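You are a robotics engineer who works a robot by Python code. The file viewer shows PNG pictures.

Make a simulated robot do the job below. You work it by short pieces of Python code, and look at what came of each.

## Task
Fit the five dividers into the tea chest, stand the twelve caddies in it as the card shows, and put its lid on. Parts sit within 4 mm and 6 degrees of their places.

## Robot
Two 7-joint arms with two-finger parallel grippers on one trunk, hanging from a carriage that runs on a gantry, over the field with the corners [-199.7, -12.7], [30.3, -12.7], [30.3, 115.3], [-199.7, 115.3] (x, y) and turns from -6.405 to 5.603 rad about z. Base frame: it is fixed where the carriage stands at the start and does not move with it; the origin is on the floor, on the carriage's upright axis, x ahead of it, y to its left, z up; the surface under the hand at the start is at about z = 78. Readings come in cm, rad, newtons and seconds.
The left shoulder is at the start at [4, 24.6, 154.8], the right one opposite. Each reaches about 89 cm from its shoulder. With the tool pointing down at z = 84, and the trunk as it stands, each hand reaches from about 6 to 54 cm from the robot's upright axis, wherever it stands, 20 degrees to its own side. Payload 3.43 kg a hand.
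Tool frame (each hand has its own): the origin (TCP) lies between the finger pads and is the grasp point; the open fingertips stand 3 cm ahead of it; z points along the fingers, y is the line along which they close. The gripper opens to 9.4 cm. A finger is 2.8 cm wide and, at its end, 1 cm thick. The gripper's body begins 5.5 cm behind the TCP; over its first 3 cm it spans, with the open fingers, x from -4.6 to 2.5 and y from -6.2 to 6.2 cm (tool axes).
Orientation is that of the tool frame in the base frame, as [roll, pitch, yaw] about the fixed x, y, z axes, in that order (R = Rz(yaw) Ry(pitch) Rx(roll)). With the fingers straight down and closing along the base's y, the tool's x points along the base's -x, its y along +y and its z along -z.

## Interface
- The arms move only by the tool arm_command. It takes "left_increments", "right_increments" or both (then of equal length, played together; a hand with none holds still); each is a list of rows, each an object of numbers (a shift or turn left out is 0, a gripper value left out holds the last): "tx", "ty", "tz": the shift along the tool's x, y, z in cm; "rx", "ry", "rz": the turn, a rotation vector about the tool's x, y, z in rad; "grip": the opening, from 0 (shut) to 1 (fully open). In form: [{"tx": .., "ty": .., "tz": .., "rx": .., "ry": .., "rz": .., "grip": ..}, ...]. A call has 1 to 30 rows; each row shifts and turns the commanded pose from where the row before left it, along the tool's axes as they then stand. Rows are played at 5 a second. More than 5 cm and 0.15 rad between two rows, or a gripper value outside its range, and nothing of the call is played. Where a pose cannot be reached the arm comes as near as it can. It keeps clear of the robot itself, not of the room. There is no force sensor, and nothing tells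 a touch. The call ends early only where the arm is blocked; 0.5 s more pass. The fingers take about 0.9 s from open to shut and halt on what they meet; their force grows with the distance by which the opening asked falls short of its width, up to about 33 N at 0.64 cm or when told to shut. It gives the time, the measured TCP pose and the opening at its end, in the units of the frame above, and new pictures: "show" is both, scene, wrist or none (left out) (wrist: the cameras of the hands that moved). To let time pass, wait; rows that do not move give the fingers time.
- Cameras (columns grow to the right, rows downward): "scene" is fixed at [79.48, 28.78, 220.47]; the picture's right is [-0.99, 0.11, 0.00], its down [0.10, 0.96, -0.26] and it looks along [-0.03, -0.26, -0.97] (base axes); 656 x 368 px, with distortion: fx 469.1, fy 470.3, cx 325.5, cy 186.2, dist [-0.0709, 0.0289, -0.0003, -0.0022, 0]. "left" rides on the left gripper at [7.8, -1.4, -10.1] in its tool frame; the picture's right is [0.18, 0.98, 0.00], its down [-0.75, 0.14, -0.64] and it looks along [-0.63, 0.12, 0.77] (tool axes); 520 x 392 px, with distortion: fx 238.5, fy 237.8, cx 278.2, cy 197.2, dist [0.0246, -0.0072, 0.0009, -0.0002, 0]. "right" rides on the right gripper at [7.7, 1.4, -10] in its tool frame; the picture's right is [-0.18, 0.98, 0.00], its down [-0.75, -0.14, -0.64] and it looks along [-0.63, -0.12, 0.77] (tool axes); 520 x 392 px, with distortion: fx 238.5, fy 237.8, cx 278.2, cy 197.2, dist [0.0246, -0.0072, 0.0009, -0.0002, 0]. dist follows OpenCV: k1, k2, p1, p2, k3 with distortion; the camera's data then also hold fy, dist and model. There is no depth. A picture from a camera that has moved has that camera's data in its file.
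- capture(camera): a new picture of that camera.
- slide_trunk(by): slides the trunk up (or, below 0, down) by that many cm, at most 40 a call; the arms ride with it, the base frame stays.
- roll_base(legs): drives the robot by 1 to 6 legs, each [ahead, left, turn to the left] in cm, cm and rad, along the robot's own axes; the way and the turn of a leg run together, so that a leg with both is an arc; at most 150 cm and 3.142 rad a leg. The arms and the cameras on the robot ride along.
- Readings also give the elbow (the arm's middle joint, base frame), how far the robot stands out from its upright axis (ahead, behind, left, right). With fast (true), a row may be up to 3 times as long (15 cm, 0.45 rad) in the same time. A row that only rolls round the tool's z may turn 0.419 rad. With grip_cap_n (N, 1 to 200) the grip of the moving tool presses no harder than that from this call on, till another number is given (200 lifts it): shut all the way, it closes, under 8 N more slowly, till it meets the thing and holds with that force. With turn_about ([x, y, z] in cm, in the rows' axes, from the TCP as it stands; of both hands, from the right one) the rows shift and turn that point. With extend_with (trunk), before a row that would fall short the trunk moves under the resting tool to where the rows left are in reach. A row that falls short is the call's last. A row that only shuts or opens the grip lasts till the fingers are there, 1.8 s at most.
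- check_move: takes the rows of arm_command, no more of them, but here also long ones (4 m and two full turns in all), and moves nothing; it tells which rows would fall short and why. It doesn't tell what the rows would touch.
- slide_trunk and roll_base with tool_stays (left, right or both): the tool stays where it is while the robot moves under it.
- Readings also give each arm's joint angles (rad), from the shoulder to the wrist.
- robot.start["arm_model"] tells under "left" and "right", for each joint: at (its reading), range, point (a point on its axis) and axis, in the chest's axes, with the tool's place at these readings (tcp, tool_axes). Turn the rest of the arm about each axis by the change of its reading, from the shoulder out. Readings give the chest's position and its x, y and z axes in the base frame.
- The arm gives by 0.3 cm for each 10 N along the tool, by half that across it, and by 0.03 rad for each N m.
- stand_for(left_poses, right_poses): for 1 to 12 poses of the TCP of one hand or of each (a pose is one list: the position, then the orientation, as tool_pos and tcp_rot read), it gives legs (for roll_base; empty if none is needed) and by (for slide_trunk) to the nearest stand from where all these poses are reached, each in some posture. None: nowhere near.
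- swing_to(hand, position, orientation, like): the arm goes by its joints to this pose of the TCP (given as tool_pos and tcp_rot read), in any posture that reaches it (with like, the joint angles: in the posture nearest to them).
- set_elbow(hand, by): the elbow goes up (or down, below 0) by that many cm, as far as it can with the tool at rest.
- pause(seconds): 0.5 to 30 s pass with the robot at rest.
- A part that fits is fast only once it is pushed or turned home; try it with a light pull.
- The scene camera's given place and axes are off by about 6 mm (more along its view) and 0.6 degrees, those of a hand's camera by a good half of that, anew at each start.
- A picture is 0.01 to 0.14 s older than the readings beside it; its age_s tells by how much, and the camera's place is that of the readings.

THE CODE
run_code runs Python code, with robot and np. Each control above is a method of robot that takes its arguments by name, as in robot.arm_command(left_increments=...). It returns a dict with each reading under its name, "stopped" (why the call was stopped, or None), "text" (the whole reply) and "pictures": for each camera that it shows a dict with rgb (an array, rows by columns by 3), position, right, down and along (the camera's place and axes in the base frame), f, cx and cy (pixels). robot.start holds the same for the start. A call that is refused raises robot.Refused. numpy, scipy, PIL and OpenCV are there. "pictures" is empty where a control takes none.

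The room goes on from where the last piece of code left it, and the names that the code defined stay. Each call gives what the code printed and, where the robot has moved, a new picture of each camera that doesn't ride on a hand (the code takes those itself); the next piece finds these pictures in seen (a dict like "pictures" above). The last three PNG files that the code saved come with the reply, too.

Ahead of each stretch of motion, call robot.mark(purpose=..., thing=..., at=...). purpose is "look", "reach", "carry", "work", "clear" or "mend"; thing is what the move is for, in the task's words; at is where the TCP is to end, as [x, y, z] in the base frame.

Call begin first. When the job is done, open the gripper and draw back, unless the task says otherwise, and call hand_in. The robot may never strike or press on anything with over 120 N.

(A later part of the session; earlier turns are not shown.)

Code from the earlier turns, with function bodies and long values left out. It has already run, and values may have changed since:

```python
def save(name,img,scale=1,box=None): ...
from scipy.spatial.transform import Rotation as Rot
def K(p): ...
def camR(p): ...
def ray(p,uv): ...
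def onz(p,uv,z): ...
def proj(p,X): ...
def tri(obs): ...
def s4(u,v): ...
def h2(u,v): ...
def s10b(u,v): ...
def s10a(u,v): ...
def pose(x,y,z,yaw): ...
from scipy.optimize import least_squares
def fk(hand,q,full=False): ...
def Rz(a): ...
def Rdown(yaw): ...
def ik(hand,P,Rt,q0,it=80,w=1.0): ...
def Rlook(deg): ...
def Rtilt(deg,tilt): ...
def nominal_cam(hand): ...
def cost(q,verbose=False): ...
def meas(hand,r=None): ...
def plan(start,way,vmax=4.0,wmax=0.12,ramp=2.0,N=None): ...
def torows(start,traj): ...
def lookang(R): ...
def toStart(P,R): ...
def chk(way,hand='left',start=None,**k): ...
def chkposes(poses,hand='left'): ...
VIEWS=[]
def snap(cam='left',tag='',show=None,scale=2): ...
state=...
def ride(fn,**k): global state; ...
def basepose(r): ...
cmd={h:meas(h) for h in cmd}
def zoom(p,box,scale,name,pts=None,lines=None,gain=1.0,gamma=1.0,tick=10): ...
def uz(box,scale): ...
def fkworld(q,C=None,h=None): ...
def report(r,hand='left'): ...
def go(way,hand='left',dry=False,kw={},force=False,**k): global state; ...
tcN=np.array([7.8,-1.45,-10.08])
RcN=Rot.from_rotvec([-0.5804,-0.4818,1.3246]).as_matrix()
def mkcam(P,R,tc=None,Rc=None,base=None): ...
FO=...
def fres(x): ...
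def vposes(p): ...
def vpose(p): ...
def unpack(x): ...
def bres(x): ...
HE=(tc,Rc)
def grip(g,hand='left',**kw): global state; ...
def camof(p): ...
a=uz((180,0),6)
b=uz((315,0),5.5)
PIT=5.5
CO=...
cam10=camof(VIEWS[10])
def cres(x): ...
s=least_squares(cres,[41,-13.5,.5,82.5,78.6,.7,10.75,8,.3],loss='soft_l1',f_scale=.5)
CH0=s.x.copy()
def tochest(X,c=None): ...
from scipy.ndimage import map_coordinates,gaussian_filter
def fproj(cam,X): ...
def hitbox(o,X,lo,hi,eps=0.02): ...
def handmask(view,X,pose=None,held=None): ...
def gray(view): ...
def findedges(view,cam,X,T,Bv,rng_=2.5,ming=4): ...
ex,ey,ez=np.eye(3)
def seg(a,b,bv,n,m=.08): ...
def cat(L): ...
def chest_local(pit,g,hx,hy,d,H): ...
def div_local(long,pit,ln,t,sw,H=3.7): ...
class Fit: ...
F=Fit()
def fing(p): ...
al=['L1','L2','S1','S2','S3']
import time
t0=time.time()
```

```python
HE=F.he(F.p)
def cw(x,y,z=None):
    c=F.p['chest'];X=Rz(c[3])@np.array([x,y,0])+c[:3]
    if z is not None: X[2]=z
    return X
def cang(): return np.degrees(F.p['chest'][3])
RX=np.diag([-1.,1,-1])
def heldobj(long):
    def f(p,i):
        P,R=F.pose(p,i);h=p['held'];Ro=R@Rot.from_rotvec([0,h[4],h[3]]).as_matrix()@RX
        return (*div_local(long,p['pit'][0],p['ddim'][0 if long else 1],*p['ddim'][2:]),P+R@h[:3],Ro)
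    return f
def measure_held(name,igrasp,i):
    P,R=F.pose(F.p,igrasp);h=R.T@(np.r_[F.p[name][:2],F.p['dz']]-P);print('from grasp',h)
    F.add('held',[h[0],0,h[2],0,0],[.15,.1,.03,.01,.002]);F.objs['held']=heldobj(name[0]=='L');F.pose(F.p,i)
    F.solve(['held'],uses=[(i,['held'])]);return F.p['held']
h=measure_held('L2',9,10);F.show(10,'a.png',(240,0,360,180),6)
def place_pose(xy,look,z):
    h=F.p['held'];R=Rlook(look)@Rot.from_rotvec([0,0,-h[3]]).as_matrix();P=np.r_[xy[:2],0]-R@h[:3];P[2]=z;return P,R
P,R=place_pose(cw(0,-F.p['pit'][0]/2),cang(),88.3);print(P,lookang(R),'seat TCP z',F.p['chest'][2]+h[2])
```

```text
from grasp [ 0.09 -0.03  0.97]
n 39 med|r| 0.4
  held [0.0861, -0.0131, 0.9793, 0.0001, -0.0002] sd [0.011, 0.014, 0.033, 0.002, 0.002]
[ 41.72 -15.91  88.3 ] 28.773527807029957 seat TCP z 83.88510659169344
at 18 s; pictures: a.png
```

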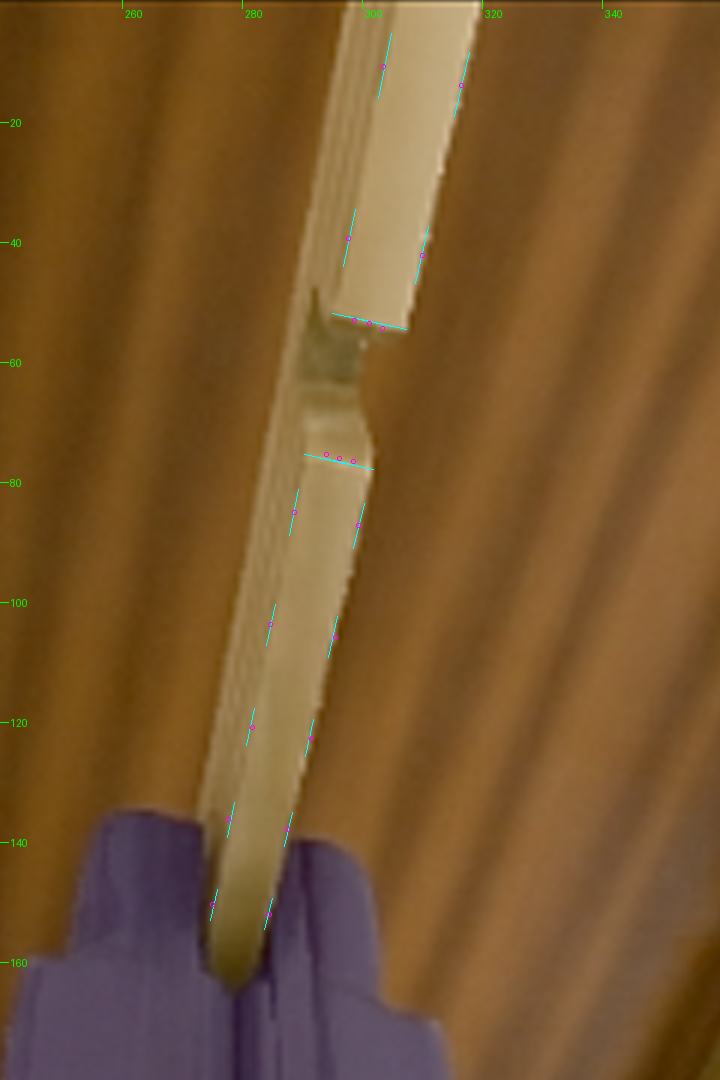

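```python
r=go([dict(p=P+[0,0,1.5],R=R,r=1),dict(p=P)],vmax=1.8)
def align(tag,target,objs=['chest'],full=False,show=True):
    p=snap('left',tag);i=len(VIEWS)-1;p['held']=[((-11.2,-.45,.8),(11.3,.45,5))];F.pose(F.p,i)
    if full:
        F.uses.append((i,objs));F.solve(['he','bias','pit','cdim','chest','ddim','dz']+al+['v%d'%j for j,_ in F.uses],rngs=(2.5,1.5),verbose=False)
        globals()['HE']=F.he(F.p);print('he',np.round(F.p['he'],4).tolist(),'chest',np.round(F.p['chest'],4).tolist(),'cdim',F.p['cdim'],F.p['pit'])
    else: F.solve(['v%d'%i],uses=[(i,objs)],verbose=False)
    Pv,Rv=F.pose(F.p,i);h=F.p['held'];Rh=Rv@Rot.from_rotvec([0,0,h[3]]).as_matrix()
    c=Pv+Rv@(h[:3]+[0,0,3.7]);Rc=Rz(F.p['chest'][3]);e=Rc.T@(c-target());da=(lookang(Rh)-cang()+45)%90-45
    print('dv',F.p['v%d'%i],'pose-cmd',Pv-cmd['left'][0],'| bottom mid in chest axes',np.round(e,3).tolist(),'yaw err deg %.2f'%da,'tilt',np.degrees(Rv[:2,2]))
    if show: F.show(i,'a.png',(0,0,520,280),2.6)
    return Rc@np.r_[e[:2],0],da
e,da=align('L2 hover',lambda:cw(0,-F.p['pit'][0]/2),full=True)
```

```text
t 19.5 stop None p [ 41.65 -16.04  88.25] look 28.97 err [-0.07 -0.13 -0.05] fkerr [-0.06 -0.03 -0.04] rot [-0.1  -0.12  0.19] fkrot [-0.2  -0.13  0.03] open 0.42 q [ 0.07  0.2  -0.85  1.91  0.67 -1.87  2.11] chest [30.05, 16.39, 134.91]
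view 12 left L2 hover
he [-0.3205, 0.2143, 0.3899, -0.0037, -0.0016, -0.0018] chest [40.3388, -13.582, 82.904, 0.5025] cdim [ 0.65 10.72  8.01  0.24] [5.48]
dv [-0.01  0.03 -0.    0.    0.   -0.  ] pose-cmd [-0.04 -0.06 -0.02] | bottom mid in chest axes [-0.058, -0.023, 0.701] yaw err deg 0.03 tilt [ 0.08 -0.15]
at 19 s; pictures: scene, a.png
```

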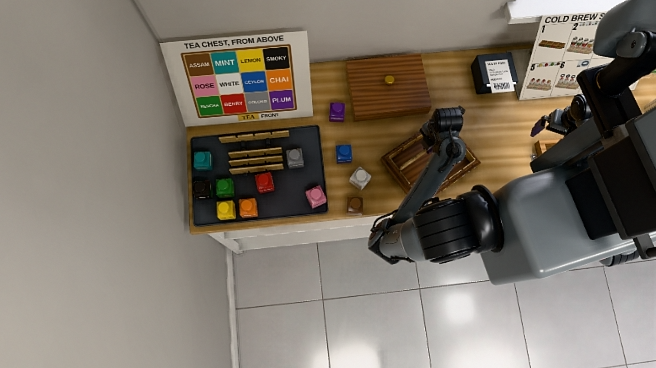

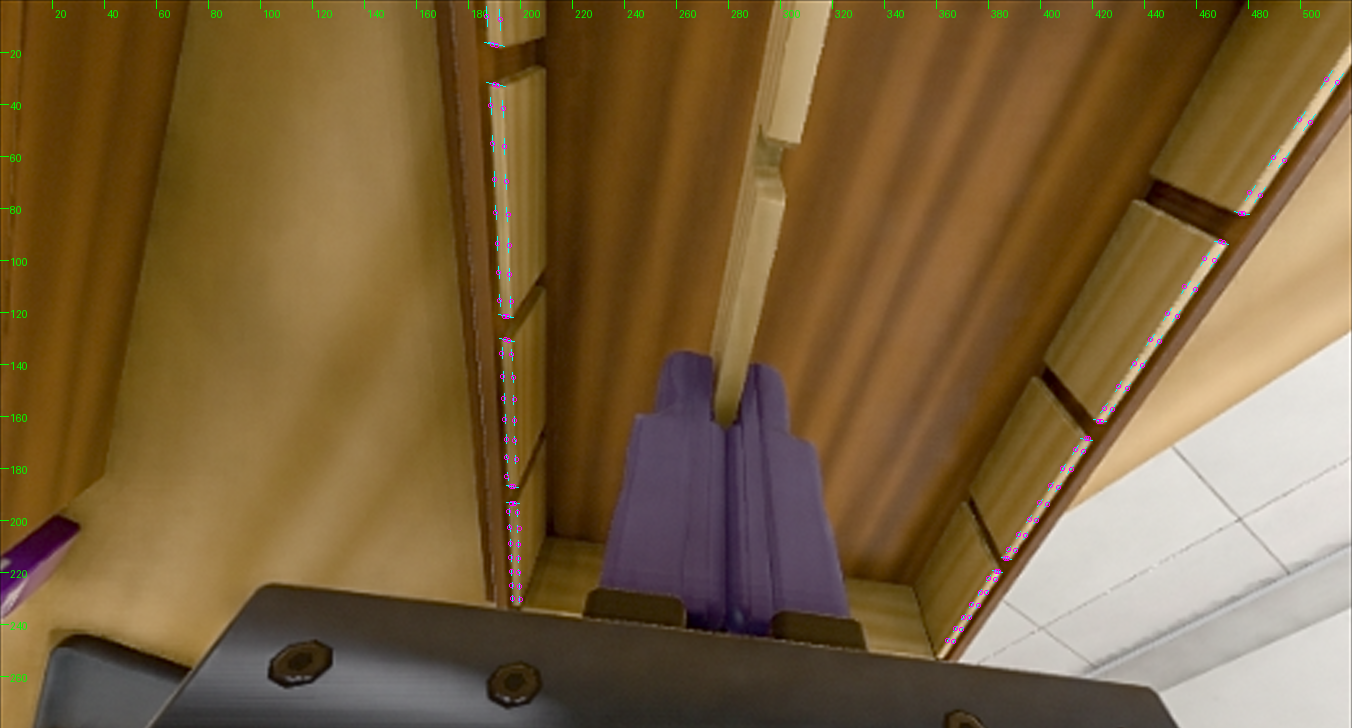

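```python
P0,R0_=cmd['left'];P1=P0-e
r=go([dict(p=P1+[0,0,-.35],r=.2),dict(p=np.r_[P1[:2],87.1])],vmax=.5,ramp=1)
e,da=align('L2 entered',lambda:cw(0,-F.p['pit'][0]/2))
F.solve(['held'],uses=[(len(VIEWS)-1,['held'])])
```

```text
t 20.6 stop None p [ 41.93 -15.94  87.08] look 28.85 err [ 0.17 -0.08 -0.02] fkerr [ 0.06  0.06 -0.04] rot [-0.1  -0.12  0.08] fkrot [-0.13 -0.24 -0.  ] open 0.42 q [ 0.05  0.19 -0.84  1.89  0.67 -1.83  2.09] chest [30.05, 16.39, 134.91]
view 13 left L2 entered
dv [-0.1  -0.02  0.1  -0.    0.   -0.  ] pose-cmd [-0.03 -0.02  0.1 ] | bottom mid in chest axes [0.032, 0.028, -0.382] yaw err deg -0.06 tilt [ 0.15 -0.16]
n 39 med|r| 0.38
  held [0.085, -0.0138, 0.9786, 0.0004, -0.0002] sd [0.01, 0.013, 0.033, 0.002, 0.002]
at 21 s; pictures: scene, a.png
```

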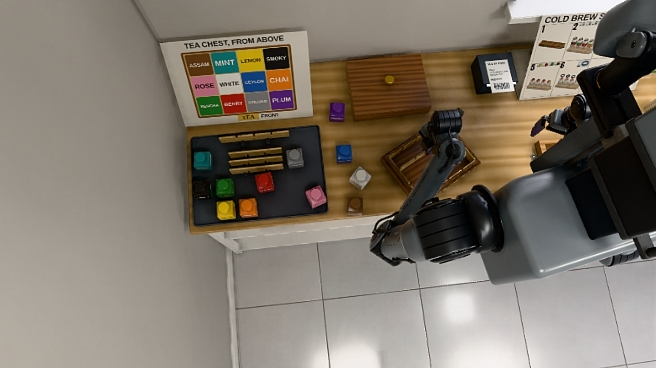

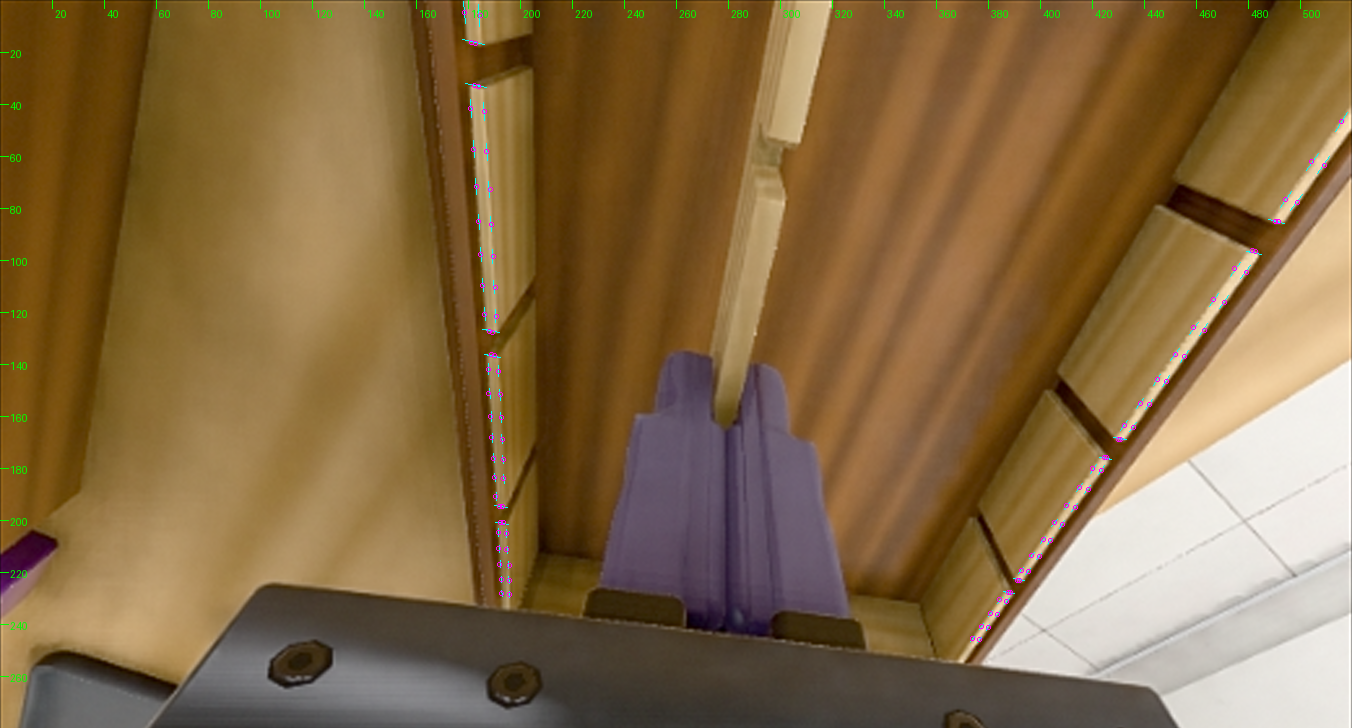

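```python
r=go([dict(p=np.r_[P1[:2],84.4],v=1.2,r=0),dict(p=np.r_[P1[:2],83.6],v=.5)],ramp=1)
e,da=align('L2 seated',lambda:cw(0,-F.p['pit'][0]/2))
F.solve(['held'],uses=[(len(VIEWS)-1,['held'])])
```

```text
t 21.8 stop None p [ 41.7 -15.9  83.9] look 28.85 err [-0.06 -0.04  0.3 ] fkerr [0.02 0.06 0.24] rot [-0.11  0.01  0.08] fkrot [-0.   -0.06  0.01] open 0.42 q [ 0.    0.15 -0.79  1.8   0.68 -1.74  2.03] chest [30.07, 16.4, 134.93]
view 14 left L2 seated
dv [-0.05 -0.13  0.1  -0.    0.   -0.  ] pose-cmd [-0.05 -0.08  0.37] | bottom mid in chest axes [-0.016, -0.011, -3.612] yaw err deg 0.00 tilt [ 0.04 -0.12]
n 39 med|r| 0.3
  held [0.0823, -0.0129, 0.9758, 0.0001, -0.0001] sd [0.01, 0.013, 0.031, 0.002, 0.002]
at 22 s; pictures: scene, a.png
```

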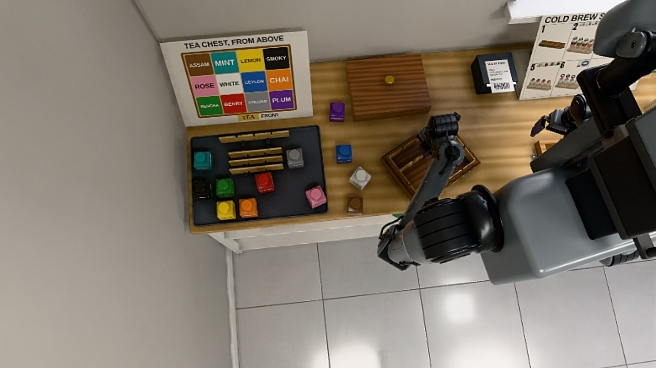

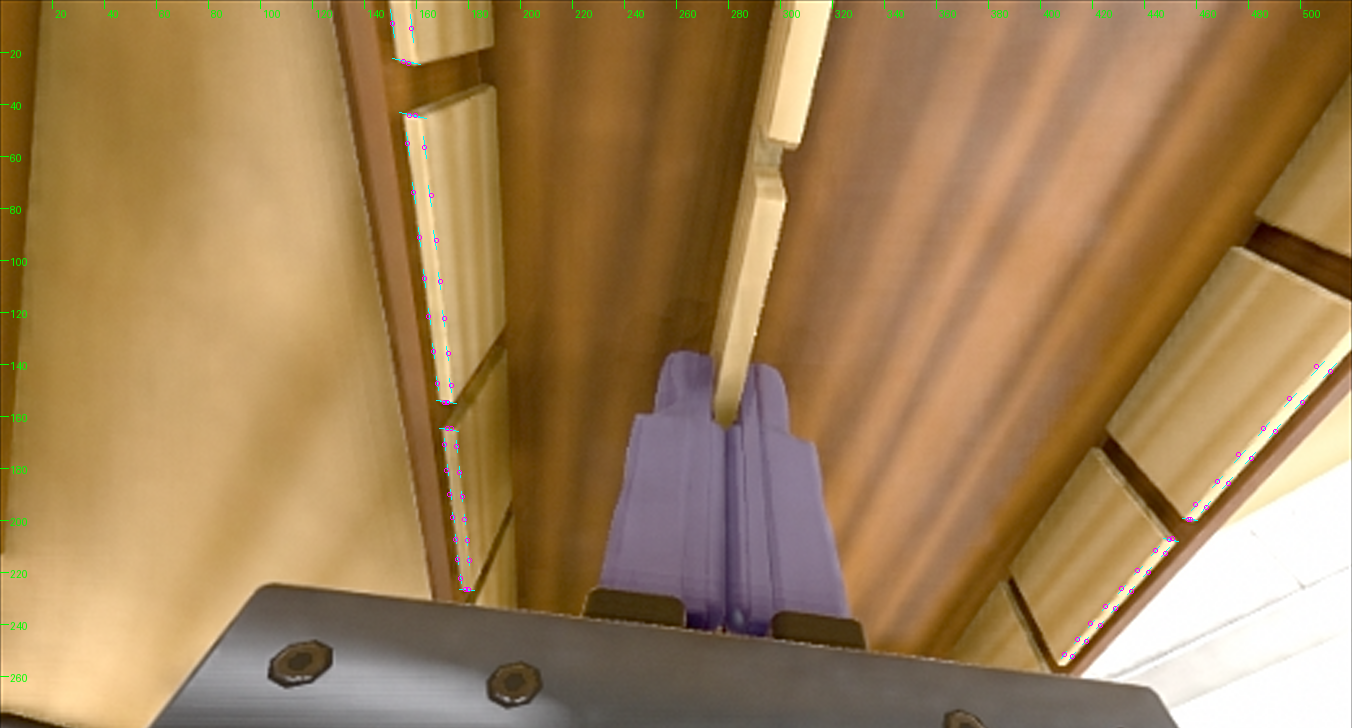

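```python
def release(g,zup,thing,vmax=2.5,unload=0.0):
    global state
    P,R=cmd['left'];robot.mark(purpose='clear',thing=thing,at=[float(P[0]),float(P[1]),float(zup)])
    P1=P+[0,0,unload];tr=[(P1,R,g),(P1,R,g),(P1,R,g)]+plan((P1,R),[dict(p=np.r_[P[:2],zup])],vmax=vmax,ramp=1.5)
    r=robot.arm_command(left_increments=torows(cmd['left'],tr));state=r;cmd['left']=tr[-1][:2];report(r);return r
release(1.5,89.5,'long divider',unload=.2)
p=snap('left','after L2','a.png')
robot.mark(purpose='reach',thing='long divider',at=[95.27,-27.15,83.7])
r=go([dict(p=(95.27,-27.15,90),R=Rlook(0),r=3),dict(p=(95.27,-27.15,86.8),v=2)],vmax=4.8)
def rackview(tag,objs):
    p=snap('left',tag);i=len(VIEWS)-1;F.pose(F.p,i)
    for k in objs: F.prior[k]=(F.p[k].copy(),np.array([.03,.03,.003]))
    F.solve(['v%d'%i]+objs,uses=[(i,objs)],verbose=False);Pv,Rv=F.pose(F.p,i)
    print('pose-cmd',Pv-cmd['left'][0],'look %.2f'%lookang(Rv),{k:np.round(F.p[k],3).tolist() for k in objs});F.show(i,'b.png',(0,0,520,280),2.6);return i,Pv-cmd['left'][0]
i,d=rackview('above L1',['L1','S1','S2','S3'])
```

```text
t 23.6 stop None p [ 41.83 -15.91  89.46] look 28.85 err [ 0.07 -0.05 -0.04] fkerr [ 0.12 -0.06 -0.06] rot [-0.16 -0.02  0.08] fkrot [-0.24 -0.06 -0.01] open 1.49 q [ 0.09  0.22 -0.86  1.94  0.67 -1.9   2.12] chest [30.04, 16.39, 134.91]
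view 15 left after L2
t 26.9 stop None p [ 95.38 -27.21  86.83] look 359.79 err [ 0.11 -0.06  0.03] fkerr [ 0.11 -0.17  0.05] rot [ 0.15  0.17 -0.21] fkrot [ 0.13  0.04 -0.14] open 1.49 q [ 0.62  0.33  0.44  0.82  0.25 -1.52  0.6 ] chest [30.05, 16.39, 134.91]
view 16 left above L1
pose-cmd [ 0.09 -0.1   0.01] look 359.81 {'L1': [95.264, -27.143, 0.002], 'S1': [95.249, -21.754, 0.001], 'S2': [95.235, -19.06, 0.002], 'S3': [95.248, -16.357, 0.002]}
at 27 s; pictures: scene, a.png, b.png
```

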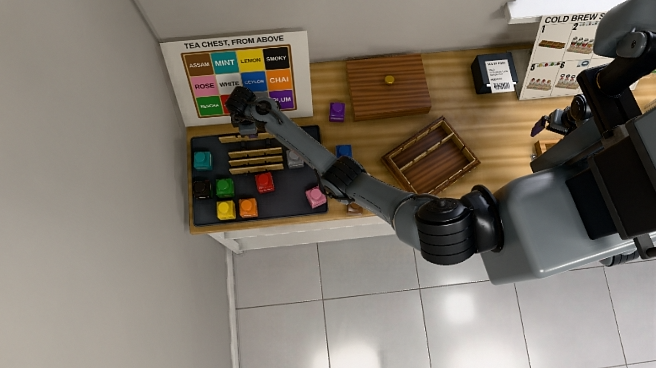

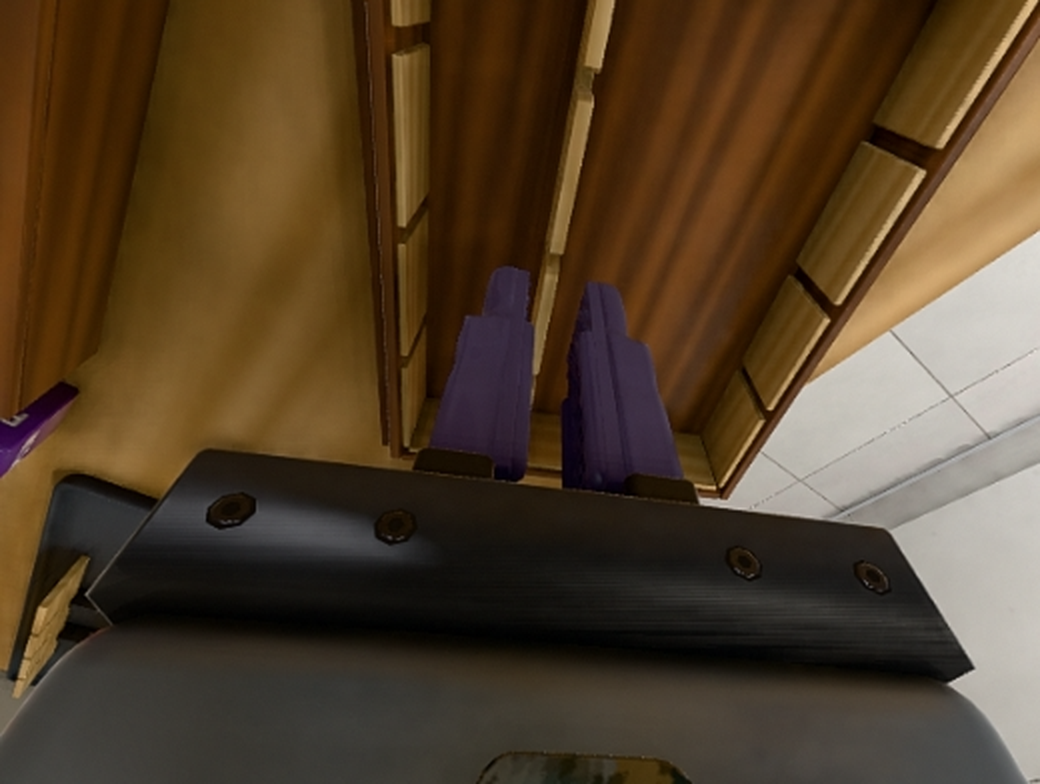

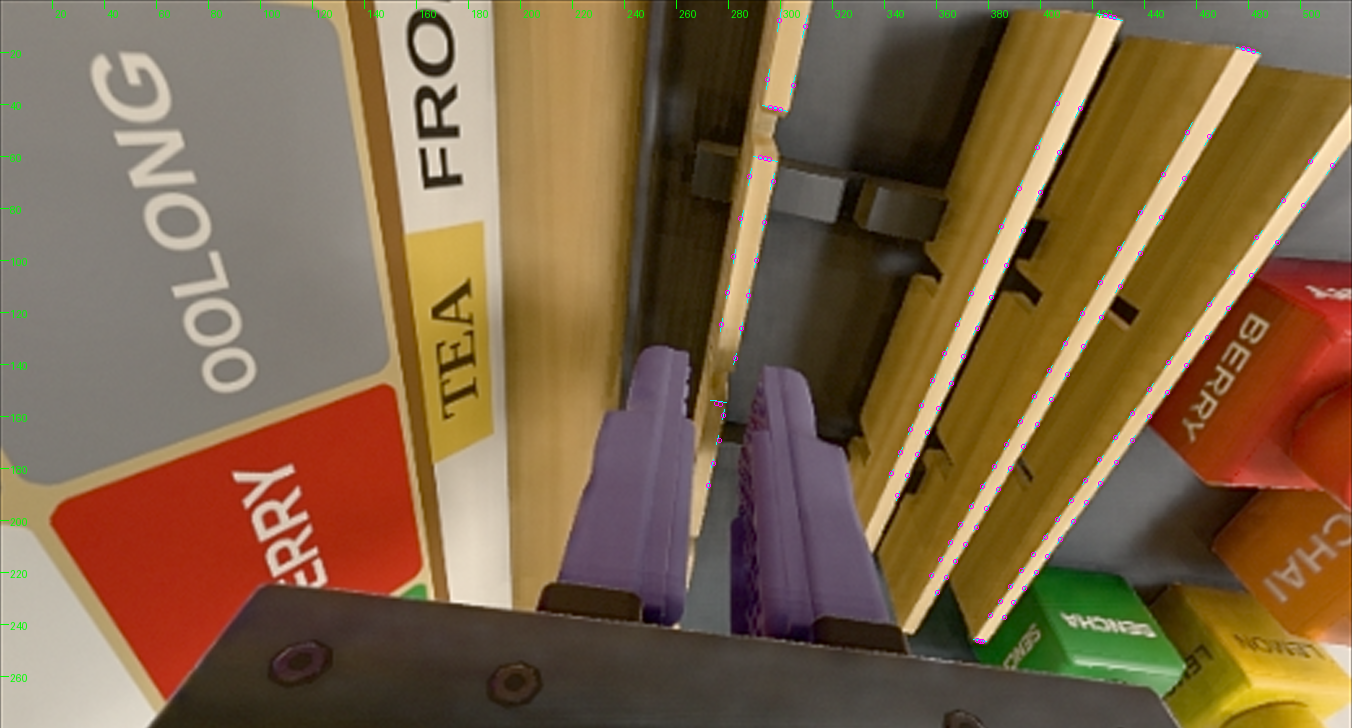

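```python
def pickdiv(name,d,others,thing):
    P=np.r_[F.p[name][:2]-d[:2],83.7]
    robot.mark(purpose='reach',thing=thing,at=P.tolist())
    go([dict(p=P,R=Rlook(0.1))],vmax=1.5,ramp=1.5);r=grip(0)
    assert 0.3<r['left_opening']<0.6
    ig,_=rackview(name+' gripped',others+[name]);return ig
ig=pickdiv('L1',d,['S1','S2','S3'],'long divider')
h=measure_held('L1',ig,ig)
tgt=lambda:cw(0,F.p['pit'][0]/2)
P,R=place_pose(tgt(),cang(),88.3);P0=cmd['left'][0]
robot.mark(purpose='carry',thing='long divider',at=[P[0],P[1],83.9])
r=go([dict(p=P0+[0,0,2],R=cmd['left'][1],v=2,r=0),dict(p=np.r_[P0[:2],91.5],R=cmd['left'][1],r=3),dict(p=np.r_[P[:2],91.5],R=R,r=2.5),dict(p=P,v=2)],vmax=4.5)
e,da=align('L1 hover',tgt,full=True);F.solve(['held'],uses=[(len(VIEWS)-1,['held'])])
```

```text
t 28.0 stop None p [ 95.05 -26.94  83.79] look 359.91 err [-0.12  0.1   0.09] fkerr [-0.04  0.01  0.09] rot [ 0.15  0.06 -0.19] fkrot [ 0.18  0.   -0.23] open 1.49 q [ 0.64  0.33  0.46  0.72  0.23 -1.43  0.61] chest [30.05, 16.4, 134.91]
t 28.8 stop None p [ 95.04 -26.97  83.79] look 359.91 err [-0.13  0.07  0.09] fkerr [-0.01  0.01  0.12] rot [ 0.03  0.06 -0.19] fkrot [ 0.09  0.02 -0.14] open 0.39 q [ 0.64  0.33  0.46  0.72  0.23 -1.43  0.61] chest [30.05, 16.39, 134.91]
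view 17 left L1 gripped
pose-cmd [-0.02 -0.07  0.11] look 359.91 {'S1': [95.246, -21.769, 0.002], 'S2': [95.235, -19.061, 0.001], 'S3': [95.248, -16.35, 0.001], 'L1': [95.257, -27.103, 0.001]}
from grasp [-0.11  0.    1.15]
n 37 med|r| 0.22
  held [-0.1073, 0.0037, 1.1534, -0.0021, -0.0] sd [0.009, 0.015, 0.029, 0.003, 0.002]
t 33.0 stop None p [ 38.98 -11.32  88.32] look 28.80 err [ 0.05 -0.08  0.02] fkerr [ 0.05 -0.12 -0.03] rot [-0.06  0.03  0.13] fkrot [-0.1   0.06  0.16] open 0.39 q [ 0.02  0.25 -0.95  2.    0.59 -1.85  2.3 ] chest [30.04, 16.39, 134.91]
view 18 left L1 hover
he [-0.3217, 0.22, 0.3889, -0.0033, -0.0015, -0.0018] chest [40.3542, -13.5524, 82.8897, 0.5027] cdim [ 0.64 10.72  8.    0.24] [5.48]
dv [-0.03 -0.09  0.04 -0.    0.   -0.  ] pose-cmd [ 0.06 -0.16 -0.01] | bottom mid in chest axes [-0.066, -0.189, 0.549] yaw err deg 0.07 tilt [-0.08 -0.1 ]
n 37 med|r| 0.28
  held [-0.1122, -0.0091, 1.1542, 0.0001, -0.0] sd [0.01, 0.016, 0.03, 0.003, 0.002]
at 33 s; pictures: scene, b.png, a.png
```

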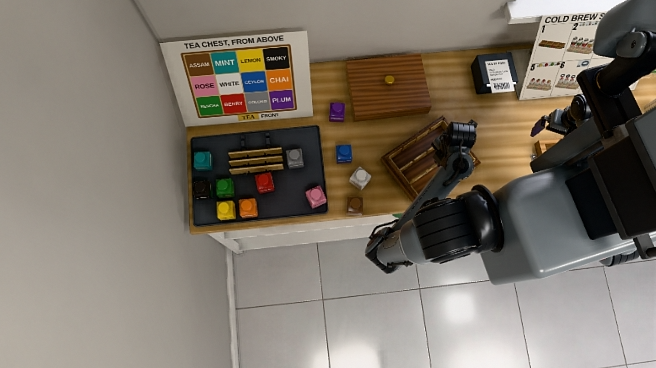

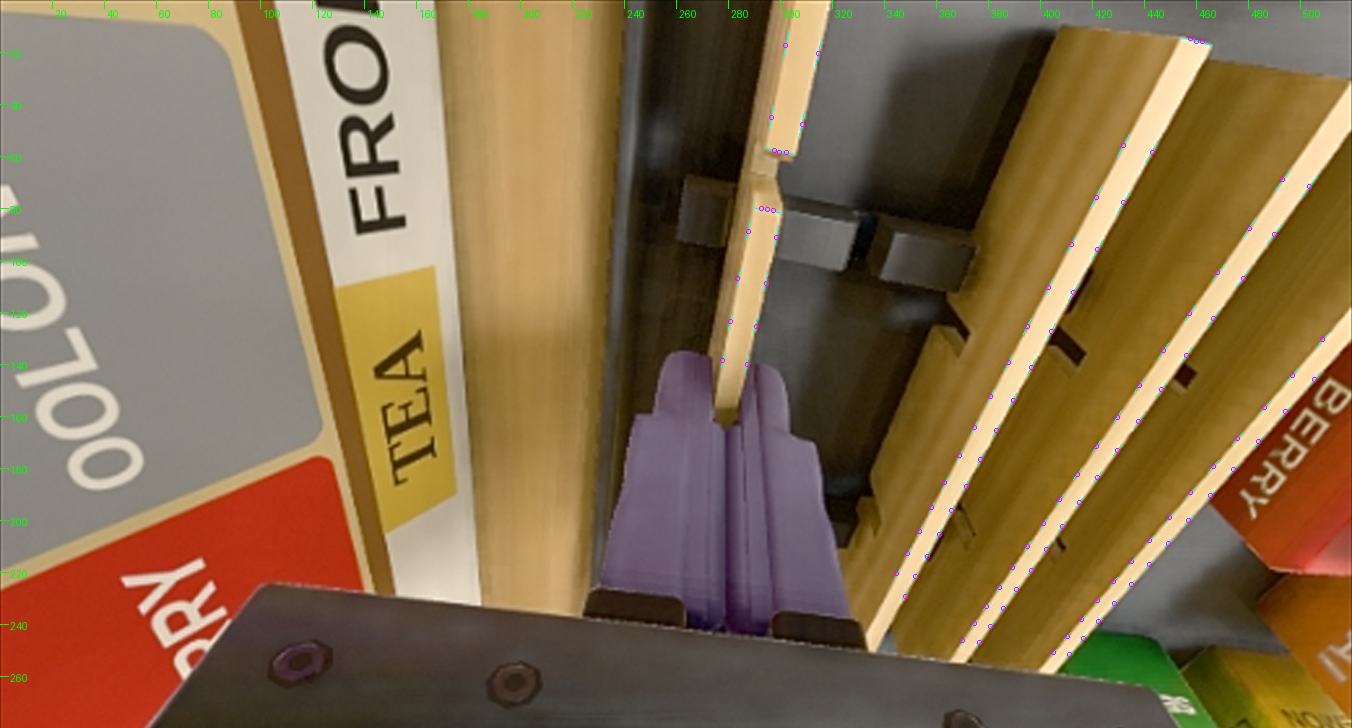

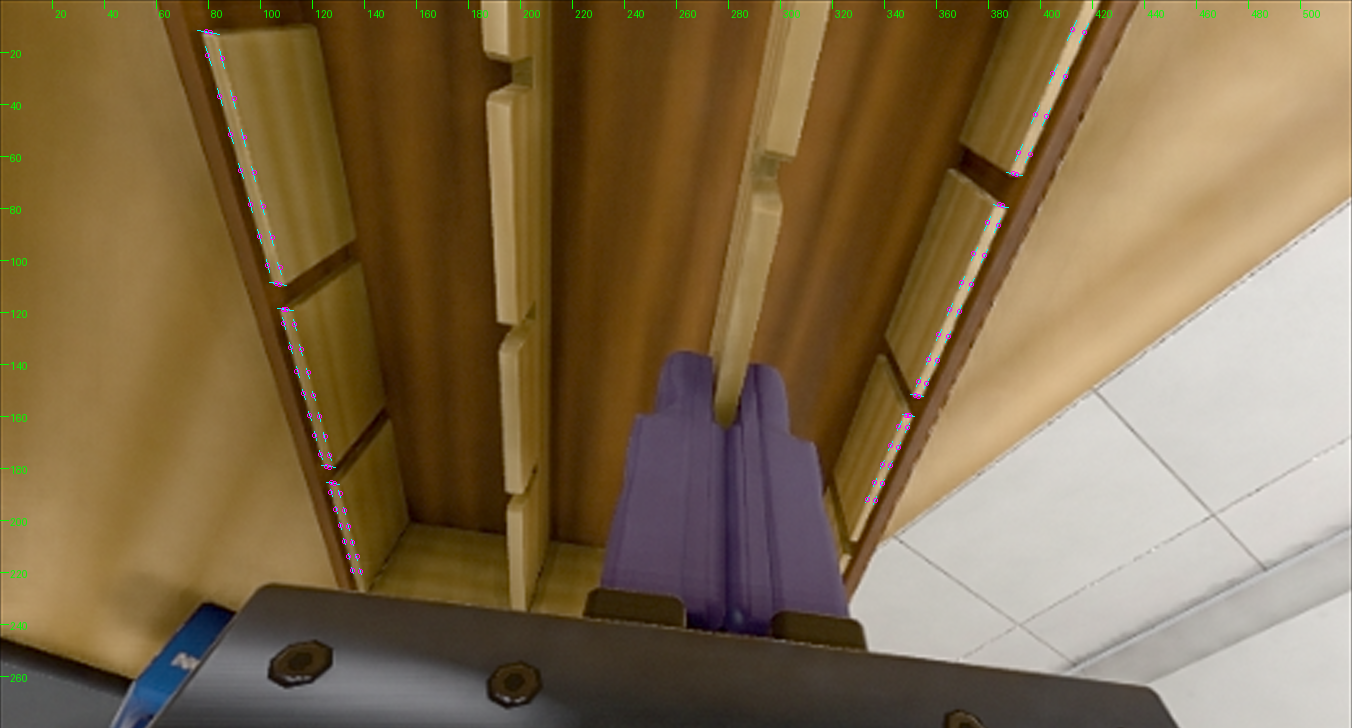

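```python
def insert(name,tgt,e,da,objs=['chest'],press=.3):
    h0=F.p['held'].copy();P0,R0_=cmd['left'];P1=P0-e;R1=Rz(-np.radians(da))@R0_
    zseat=F.p['chest'][2]+h0[2];zin=zseat+3.7-.6
    go([dict(p=P1+[0,0,-.15],R=R1,r=.1,v=.25),dict(p=np.r_[P1[:2],zin])],vmax=.5,ramp=1)
    e,da=align(name+' entered',tgt,objs);i=len(VIEWS)-1;F.solve(['held'],uses=[(i,['held'])],verbose=False)
    dh=F.p['held']-h0;dz=F.pose(F.p,i)[0][2]-zin;print('held change',np.round(dh,3).tolist(),'dz',dz)
    if np.abs(dh[:3]).max()>.05 or dz>.2 or np.abs(e).max()>.15: print('STOP');return False
    go([dict(p=np.r_[P1[:2],zseat+.5],v=1.2,r=0),dict(p=np.r_[P1[:2],zseat-press],v=.5)],ramp=1)
    e,da=align(name+' seated',tgt,objs);i=len(VIEWS)-1;F.solve(['held'],uses=[(i,['held'])],verbose=False)
    dh=F.p['held']-h0;dz=F.pose(F.p,i)[0][2]-zseat;print('held change',np.round(dh,3).tolist(),'above seat',dz)
    return abs(dz)<.18 and np.abs(dh[:3]).max()<.08
ok=insert('L1',tgt,e,-0.04);print(ok)
```

```text
t 34.1 stop None p [ 38.86 -11.22  87.2 ] look 28.68 err [-0.03 -0.18  0.06] fkerr [ 0.07 -0.13  0.02] rot [-0.   -0.07 -0.03] fkrot [-0.03 -0.02  0.02] open 0.39 q [ 0.    0.24 -0.95  1.98  0.59 -1.82  2.28] chest [30.04, 16.39, 134.91]
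view 19 left L1 entered
dv [-0.03 -0.08  0.13 -0.    0.    0.  ] pose-cmd [ 0.02 -0.2   0.13] | bottom mid in chest axes [-0.035, -0.029, -0.465] yaw err deg -0.09 tilt [-0.04 -0.03]
held change [-0.0, 0.002, 0.0, -0.0, -0.0] dz 0.1349747963547543
t 35.4 stop None p [ 38.91 -11.26  84.06] look 28.68 err [ 0.02 -0.22  0.32] fkerr [ 0.04 -0.16  0.24] rot [-0.   -0.07 -0.03] fkrot [-0.01 -0.02  0.04] open 0.39 q [-0.05  0.21 -0.91  1.9   0.6  -1.73  2.23] chest [30.06, 16.39, 134.93]
view 20 left L1 seated
dv [-0.02 -0.02  0.06 -0.    0.   -0.  ] pose-cmd [ 0.02 -0.22  0.36] | bottom mid in chest axes [-0.049, -0.049, -3.64] yaw err deg -0.11 tilt [-0.01 -0.09]
held change [-0.002, 0.006, -0.002, -0.002, 0.0] above seat 0.06078852508092325
True
at 35 s; pictures: scene, a.png
```

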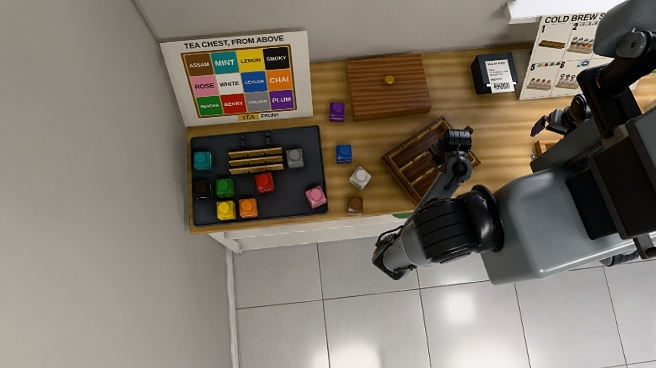

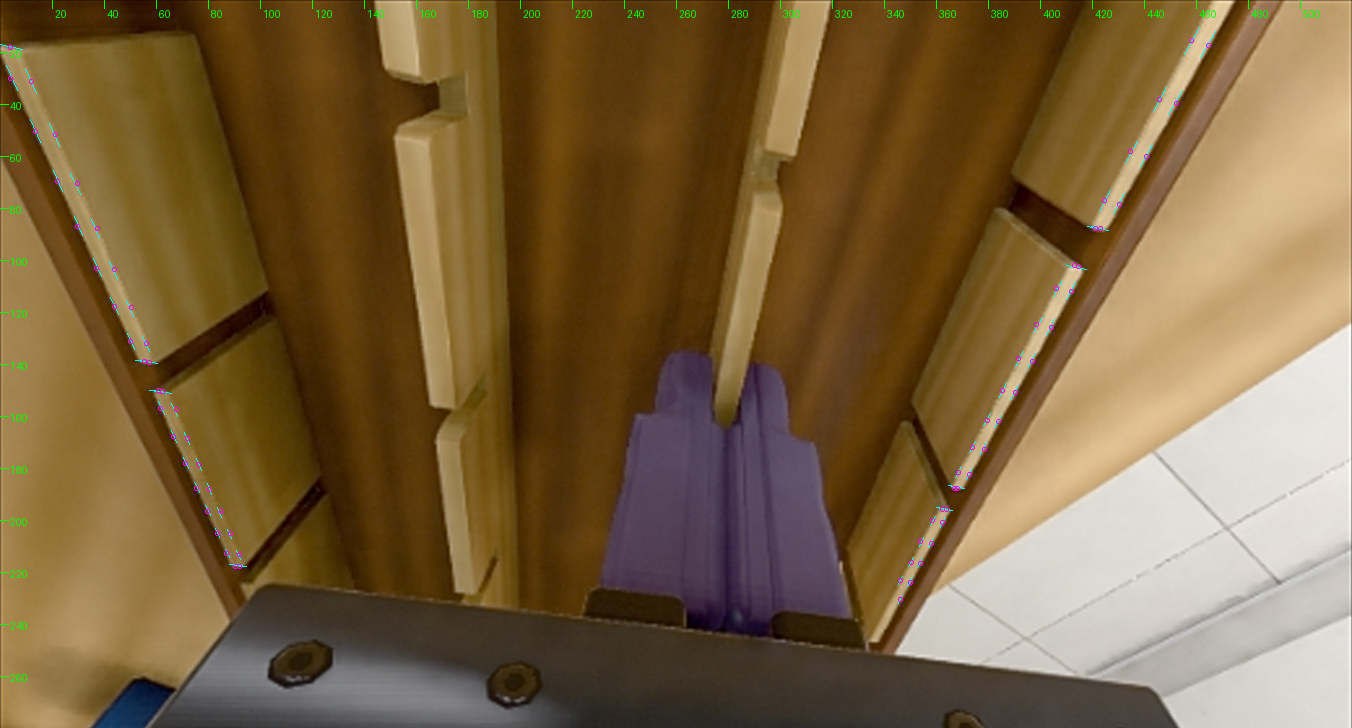

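```python
def inchest(k,long,x,y):
    F.add(k,[x,y,0.03,0],[.06,.06,.05,.004])
    def f(p,i):
        Rc=Rz(p['chest'][3])
        return (*div_local(long,p['pit'][0],p['ddim'][0 if long else 1],*p['ddim'][2:]),p['chest'][:3]+Rc@p[k][:3],Rc@Rz(p[k][3]+(0 if long else np.pi/2)))
    F.objs[k]=f
pit=F.p['pit'][0];inchest('cL2',True,0,-pit/2);inchest('cL1',True,0,pit/2);CO_=['chest','cL1','cL2']
release(1.5,89.5,'long divider',unload=.2)
p=snap('left','after L1');i=len(VIEWS)-1;F.pose(F.p,i);F.solve(['v%d'%i,'cL1','cL2'],uses=[(i,CO_)])
def godiv(name,others):
    xy=F.p[name][:2];robot.mark(purpose='reach',thing='short divider',at=[xy[0],xy[1],83.7])
    go([dict(p=np.r_[xy[0]-1.5,xy[1],90],R=Rlook(0.1),r=3),dict(p=np.r_[xy[0]-1.2,xy[1],87.3],v=2)],vmax=4.8)
    return rackview('above '+name,[name]+others)
def pickdiv(name,d,others,thing):
    P=np.r_[F.p[name][:2]-d[:2],83.7]
    robot.mark(purpose='reach',thing=thing,at=P.tolist())
    go([dict(p=P+[0,0,2.4],R=Rlook(0.1),r=.7),dict(p=P)],vmax=1.5,ramp=1.5);r=grip(0)
    assert 0.3<r['left_opening']<0.6
    ig,_=rackview(name+' gripped',others+[name]);return ig
i,d=godiv('S1',['S2','S3'])
```

```text
t 37.1 stop None p [ 38.81 -11.16  89.56] look 28.68 err [-0.08 -0.12  0.06] fkerr [ 0.01 -0.07 -0.01] rot [-0.16 -0.02 -0.03] fkrot [-0.16  0.05 -0.04] open 1.52 q [ 0.04  0.26 -0.97  2.04  0.59 -1.89  2.32] chest [30.04, 16.38, 134.91]
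view 21 left after L1
n 206 med|r| 0.27
  v21 [0.0284, -0.0925, -0.0689, -0.0007, 0.0016, 0.0002] sd 
  cL1 [-0.0438, 2.6988, 0.1322, -0.001] sd [0.015, 0.012, 0.052, 0.002]
  cL2 [-0.006, -2.7857, 0.0916, -0.0007] sd [0.012, 0.011, 0.028, 0.001]
t 40.6 stop None p [ 94.14 -21.97  87.14] look 0.03 err [ 0.09 -0.21 -0.16] fkerr [ 0.1  -0.2  -0.14] rot [ 0.03  0.06 -0.07] fkrot [ 0.03  0.04 -0.13] open 1.52 q [ 0.43  0.28  0.49  1.14  0.33 -1.65  0.51] chest [30.04, 16.4, 134.91]
view 22 left above S1
pose-cmd [ 0.15 -0.23 -0.17] look 0.02 {'S1': [95.238, -21.753, -0.0], 'S2': [95.244, -19.051, 0.001], 'S3': [95.238, -16.348, 0.001]}
at 41 s; pictures: scene, b.png
```

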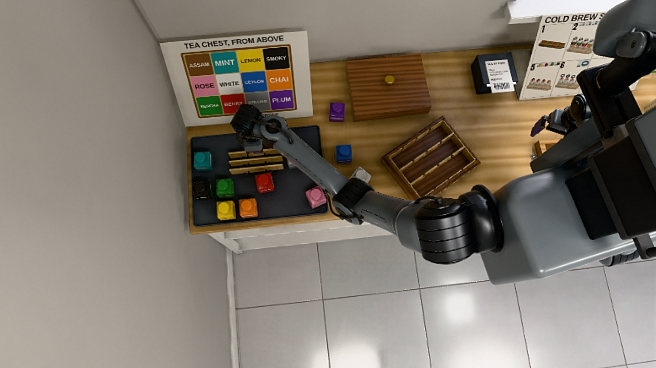

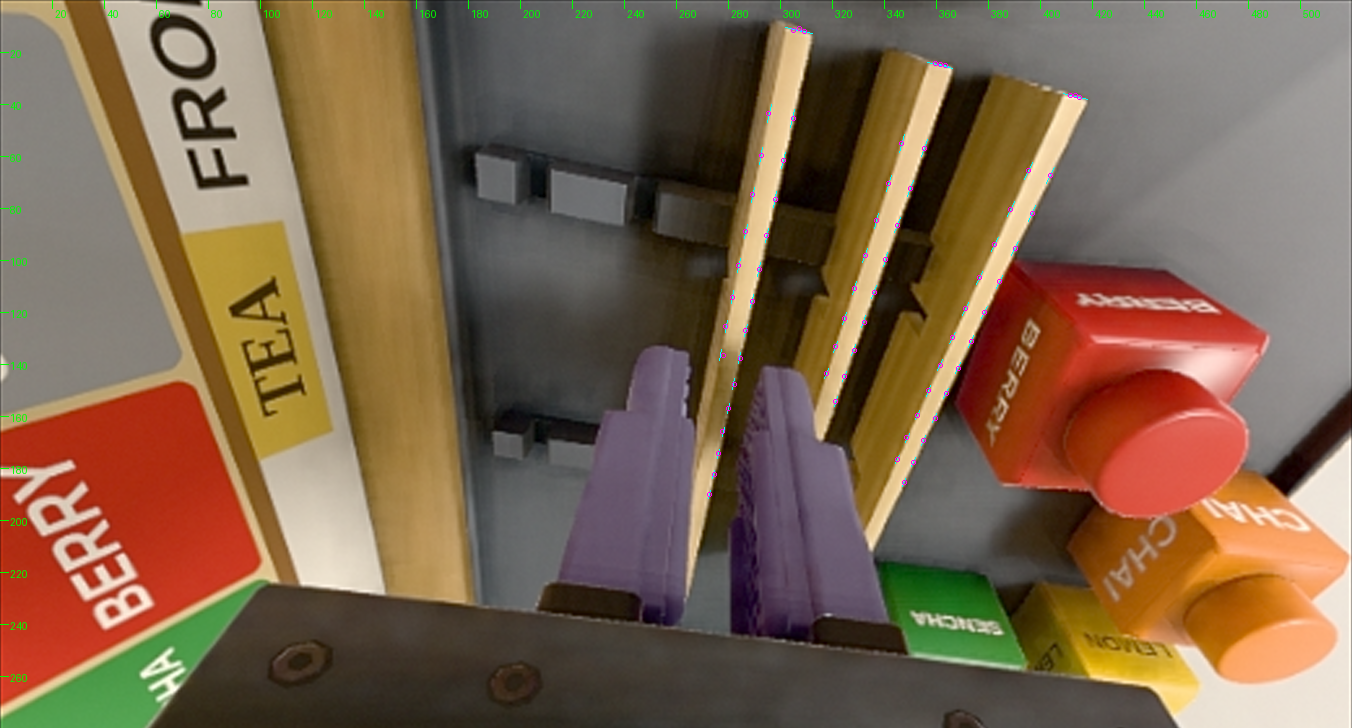

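```python
ig=pickdiv('S1',d*.7,['S2','S3'],'short divider')
h=measure_held('S1',ig,ig)
def carrydiv(tgt,dry=False):
    P,R=place_pose(tgt(),cang()-90,F.p['chest'][2]+F.p['held'][2]+3.85+.75);P0=cmd['left'][0]
    way=[dict(p=P0+[0,0,2],R=cmd['left'][1],v=2,r=0),dict(p=np.r_[P0[:2],91.3],R=cmd['left'][1],r=3),dict(p=np.r_[P[:2],91.3],R=R,r=2.5),dict(p=P,v=2)]
    if dry: return go(way,vmax=4.5,dry=True)
    robot.mark(purpose='carry',thing='short divider',at=[P[0],P[1],84.0])
    return go(way,vmax=4.5)
for k in(-1,0,1): carrydiv(lambda:cw(k*pit,0),dry=True)
tgt=lambda:cw(-F.p['pit'][0],0)
carrydiv(tgt)
def align(tag,target,objs=['chest'],full=False,show=True):
    p=snap('left',tag);i=len(VIEWS)-1;p['held']=[((-11.2,-.45,.8),(11.3,.45,5))];F.pose(F.p,i)
    if full:
        F.uses.append((i,objs));F.solve(['he','bias','pit','cdim','chest','ddim','dz']+al+[o for o in objs if o!='chest']+['v%d'%j for j,_ in F.uses],rngs=(4,2),verbose=False)
        globals()['HE']=F.he(F.p);print('he',np.round(F.p['he'],4).tolist(),'chest',np.round(F.p['chest'],4).tolist(),'cdim',F.p['cdim'],F.p['pit'],{o:F.p[o] for o in objs[1:]})
    F.solve(['v%d'%i],uses=[(i,objs)],verbose=False,rngs=(4,2.5,1.5))
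    if show: F.show(i,'a.png',(0,0,520,280),2.6)
    F.solve(['held'],uses=[(i,['held'])],verbose=False)
    Pv,Rv=F.pose(F.p,i);h=F.p['held'];Rh=Rv@Rot.from_rotvec([0,0,h[3]]).as_matrix()
    c=Pv+Rv@(h[:3]+[0,0,3.85]);Rc=Rz(F.p['chest'][3]);e=Rc.T@(c-target());da=(lookang(Rh)-cang()+45)%90-45
    print('dv',F.p['v%d'%i],'pose-cmd',Pv-cmd['left'][0],'| bottom mid in chest axes',np.round(e,3).tolist(),'yaw err deg %.2f'%da,'tilt',np.degrees(Rv[:2,2]),'held',np.round(h,3).tolist())
    return Rc@np.r_[e[:2],0],da
e,da=align('S1 hover',tgt,CO_,full=True)
```

```text
t 42.1 stop None p [ 95.27 -21.66  83.82] look 0.15 err [ 0.14 -0.07  0.12] fkerr [0.1  0.   0.02] rot [0.03 0.06 0.05] fkrot [0.08 0.   0.05] open 1.52 q [ 0.46  0.28  0.54  1.    0.3  -1.53  0.5 ] chest [30.05, 16.39, 134.91]
t 42.8 stop None p [ 95.25 -21.65  83.8 ] look 0.03 err [ 0.12 -0.06  0.1 ] fkerr [ 0.13 -0.03  0.09] rot [ 0.03  0.06 -0.07] fkrot [-0.01 -0.08  0.05] open 0.4 q [ 0.46  0.28  0.54  1.    0.3  -1.53  0.5 ] chest [30.05, 16.39, 134.91]
view 23 left S1 gripped
pose-cmd [ 0.06 -0.12  0.08] look 0.06 {'S2': [95.244, -19.057, 0.002], 'S3': [95.25, -16.35, 0.001], 'S1': [95.238, -21.717, 0.0]}
from grasp [-0.04 -0.01  1.13]
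n 35 med|r| 0.22
  held [-0.0435, 0.0003, 1.129, -0.0007, 0.0] sd [0.15, 0.014, 0.03, 0.003, 0.002]
19 rows: every row is in reach
18 rows: every row is in reach
17 rows: every row is in reach
t 47.0 stop None p [ 35.4  -16.29  88.55] look 298.77 err [-0.13 -0.14 -0.07] fkerr [ 0.08 -0.11 -0.1 ] rot [-0.02  0.16  0.01] fkrot [-0.03  0.09  0.24] open 0.38 q [ 0.01  0.03 -0.74  1.85  0.1  -1.84  0.98] chest [30.02, 16.4, 134.77]
view 24 left S1 hover
he [-0.3222, 0.2283, 0.3972, -0.003, -0.0017, -0.0012] chest [40.3658, -13.5109, 82.8632, 0.5021] cdim [ 0.65 10.74  8.    0.25] [5.48] {'cL1': array([-0.01,  2.7 ,  0.06,  0.  ]), 'cL2': array([ 0.01, -2.79,  0.06,  0.  ])}
dv [-0.01 -0.07  0.05 -0.    0.    0.  ] pose-cmd [-0.01 -0.22 -0.05] | bottom mid in chest axes [-0.175, -0.226, 0.725] yaw err deg 0.16 tilt [-0.14 -0.1 ] held [-0.044, -0.011, 1.13, -0.0, -0.0]
at 47 s; pictures: scene, b.png, a.png
```

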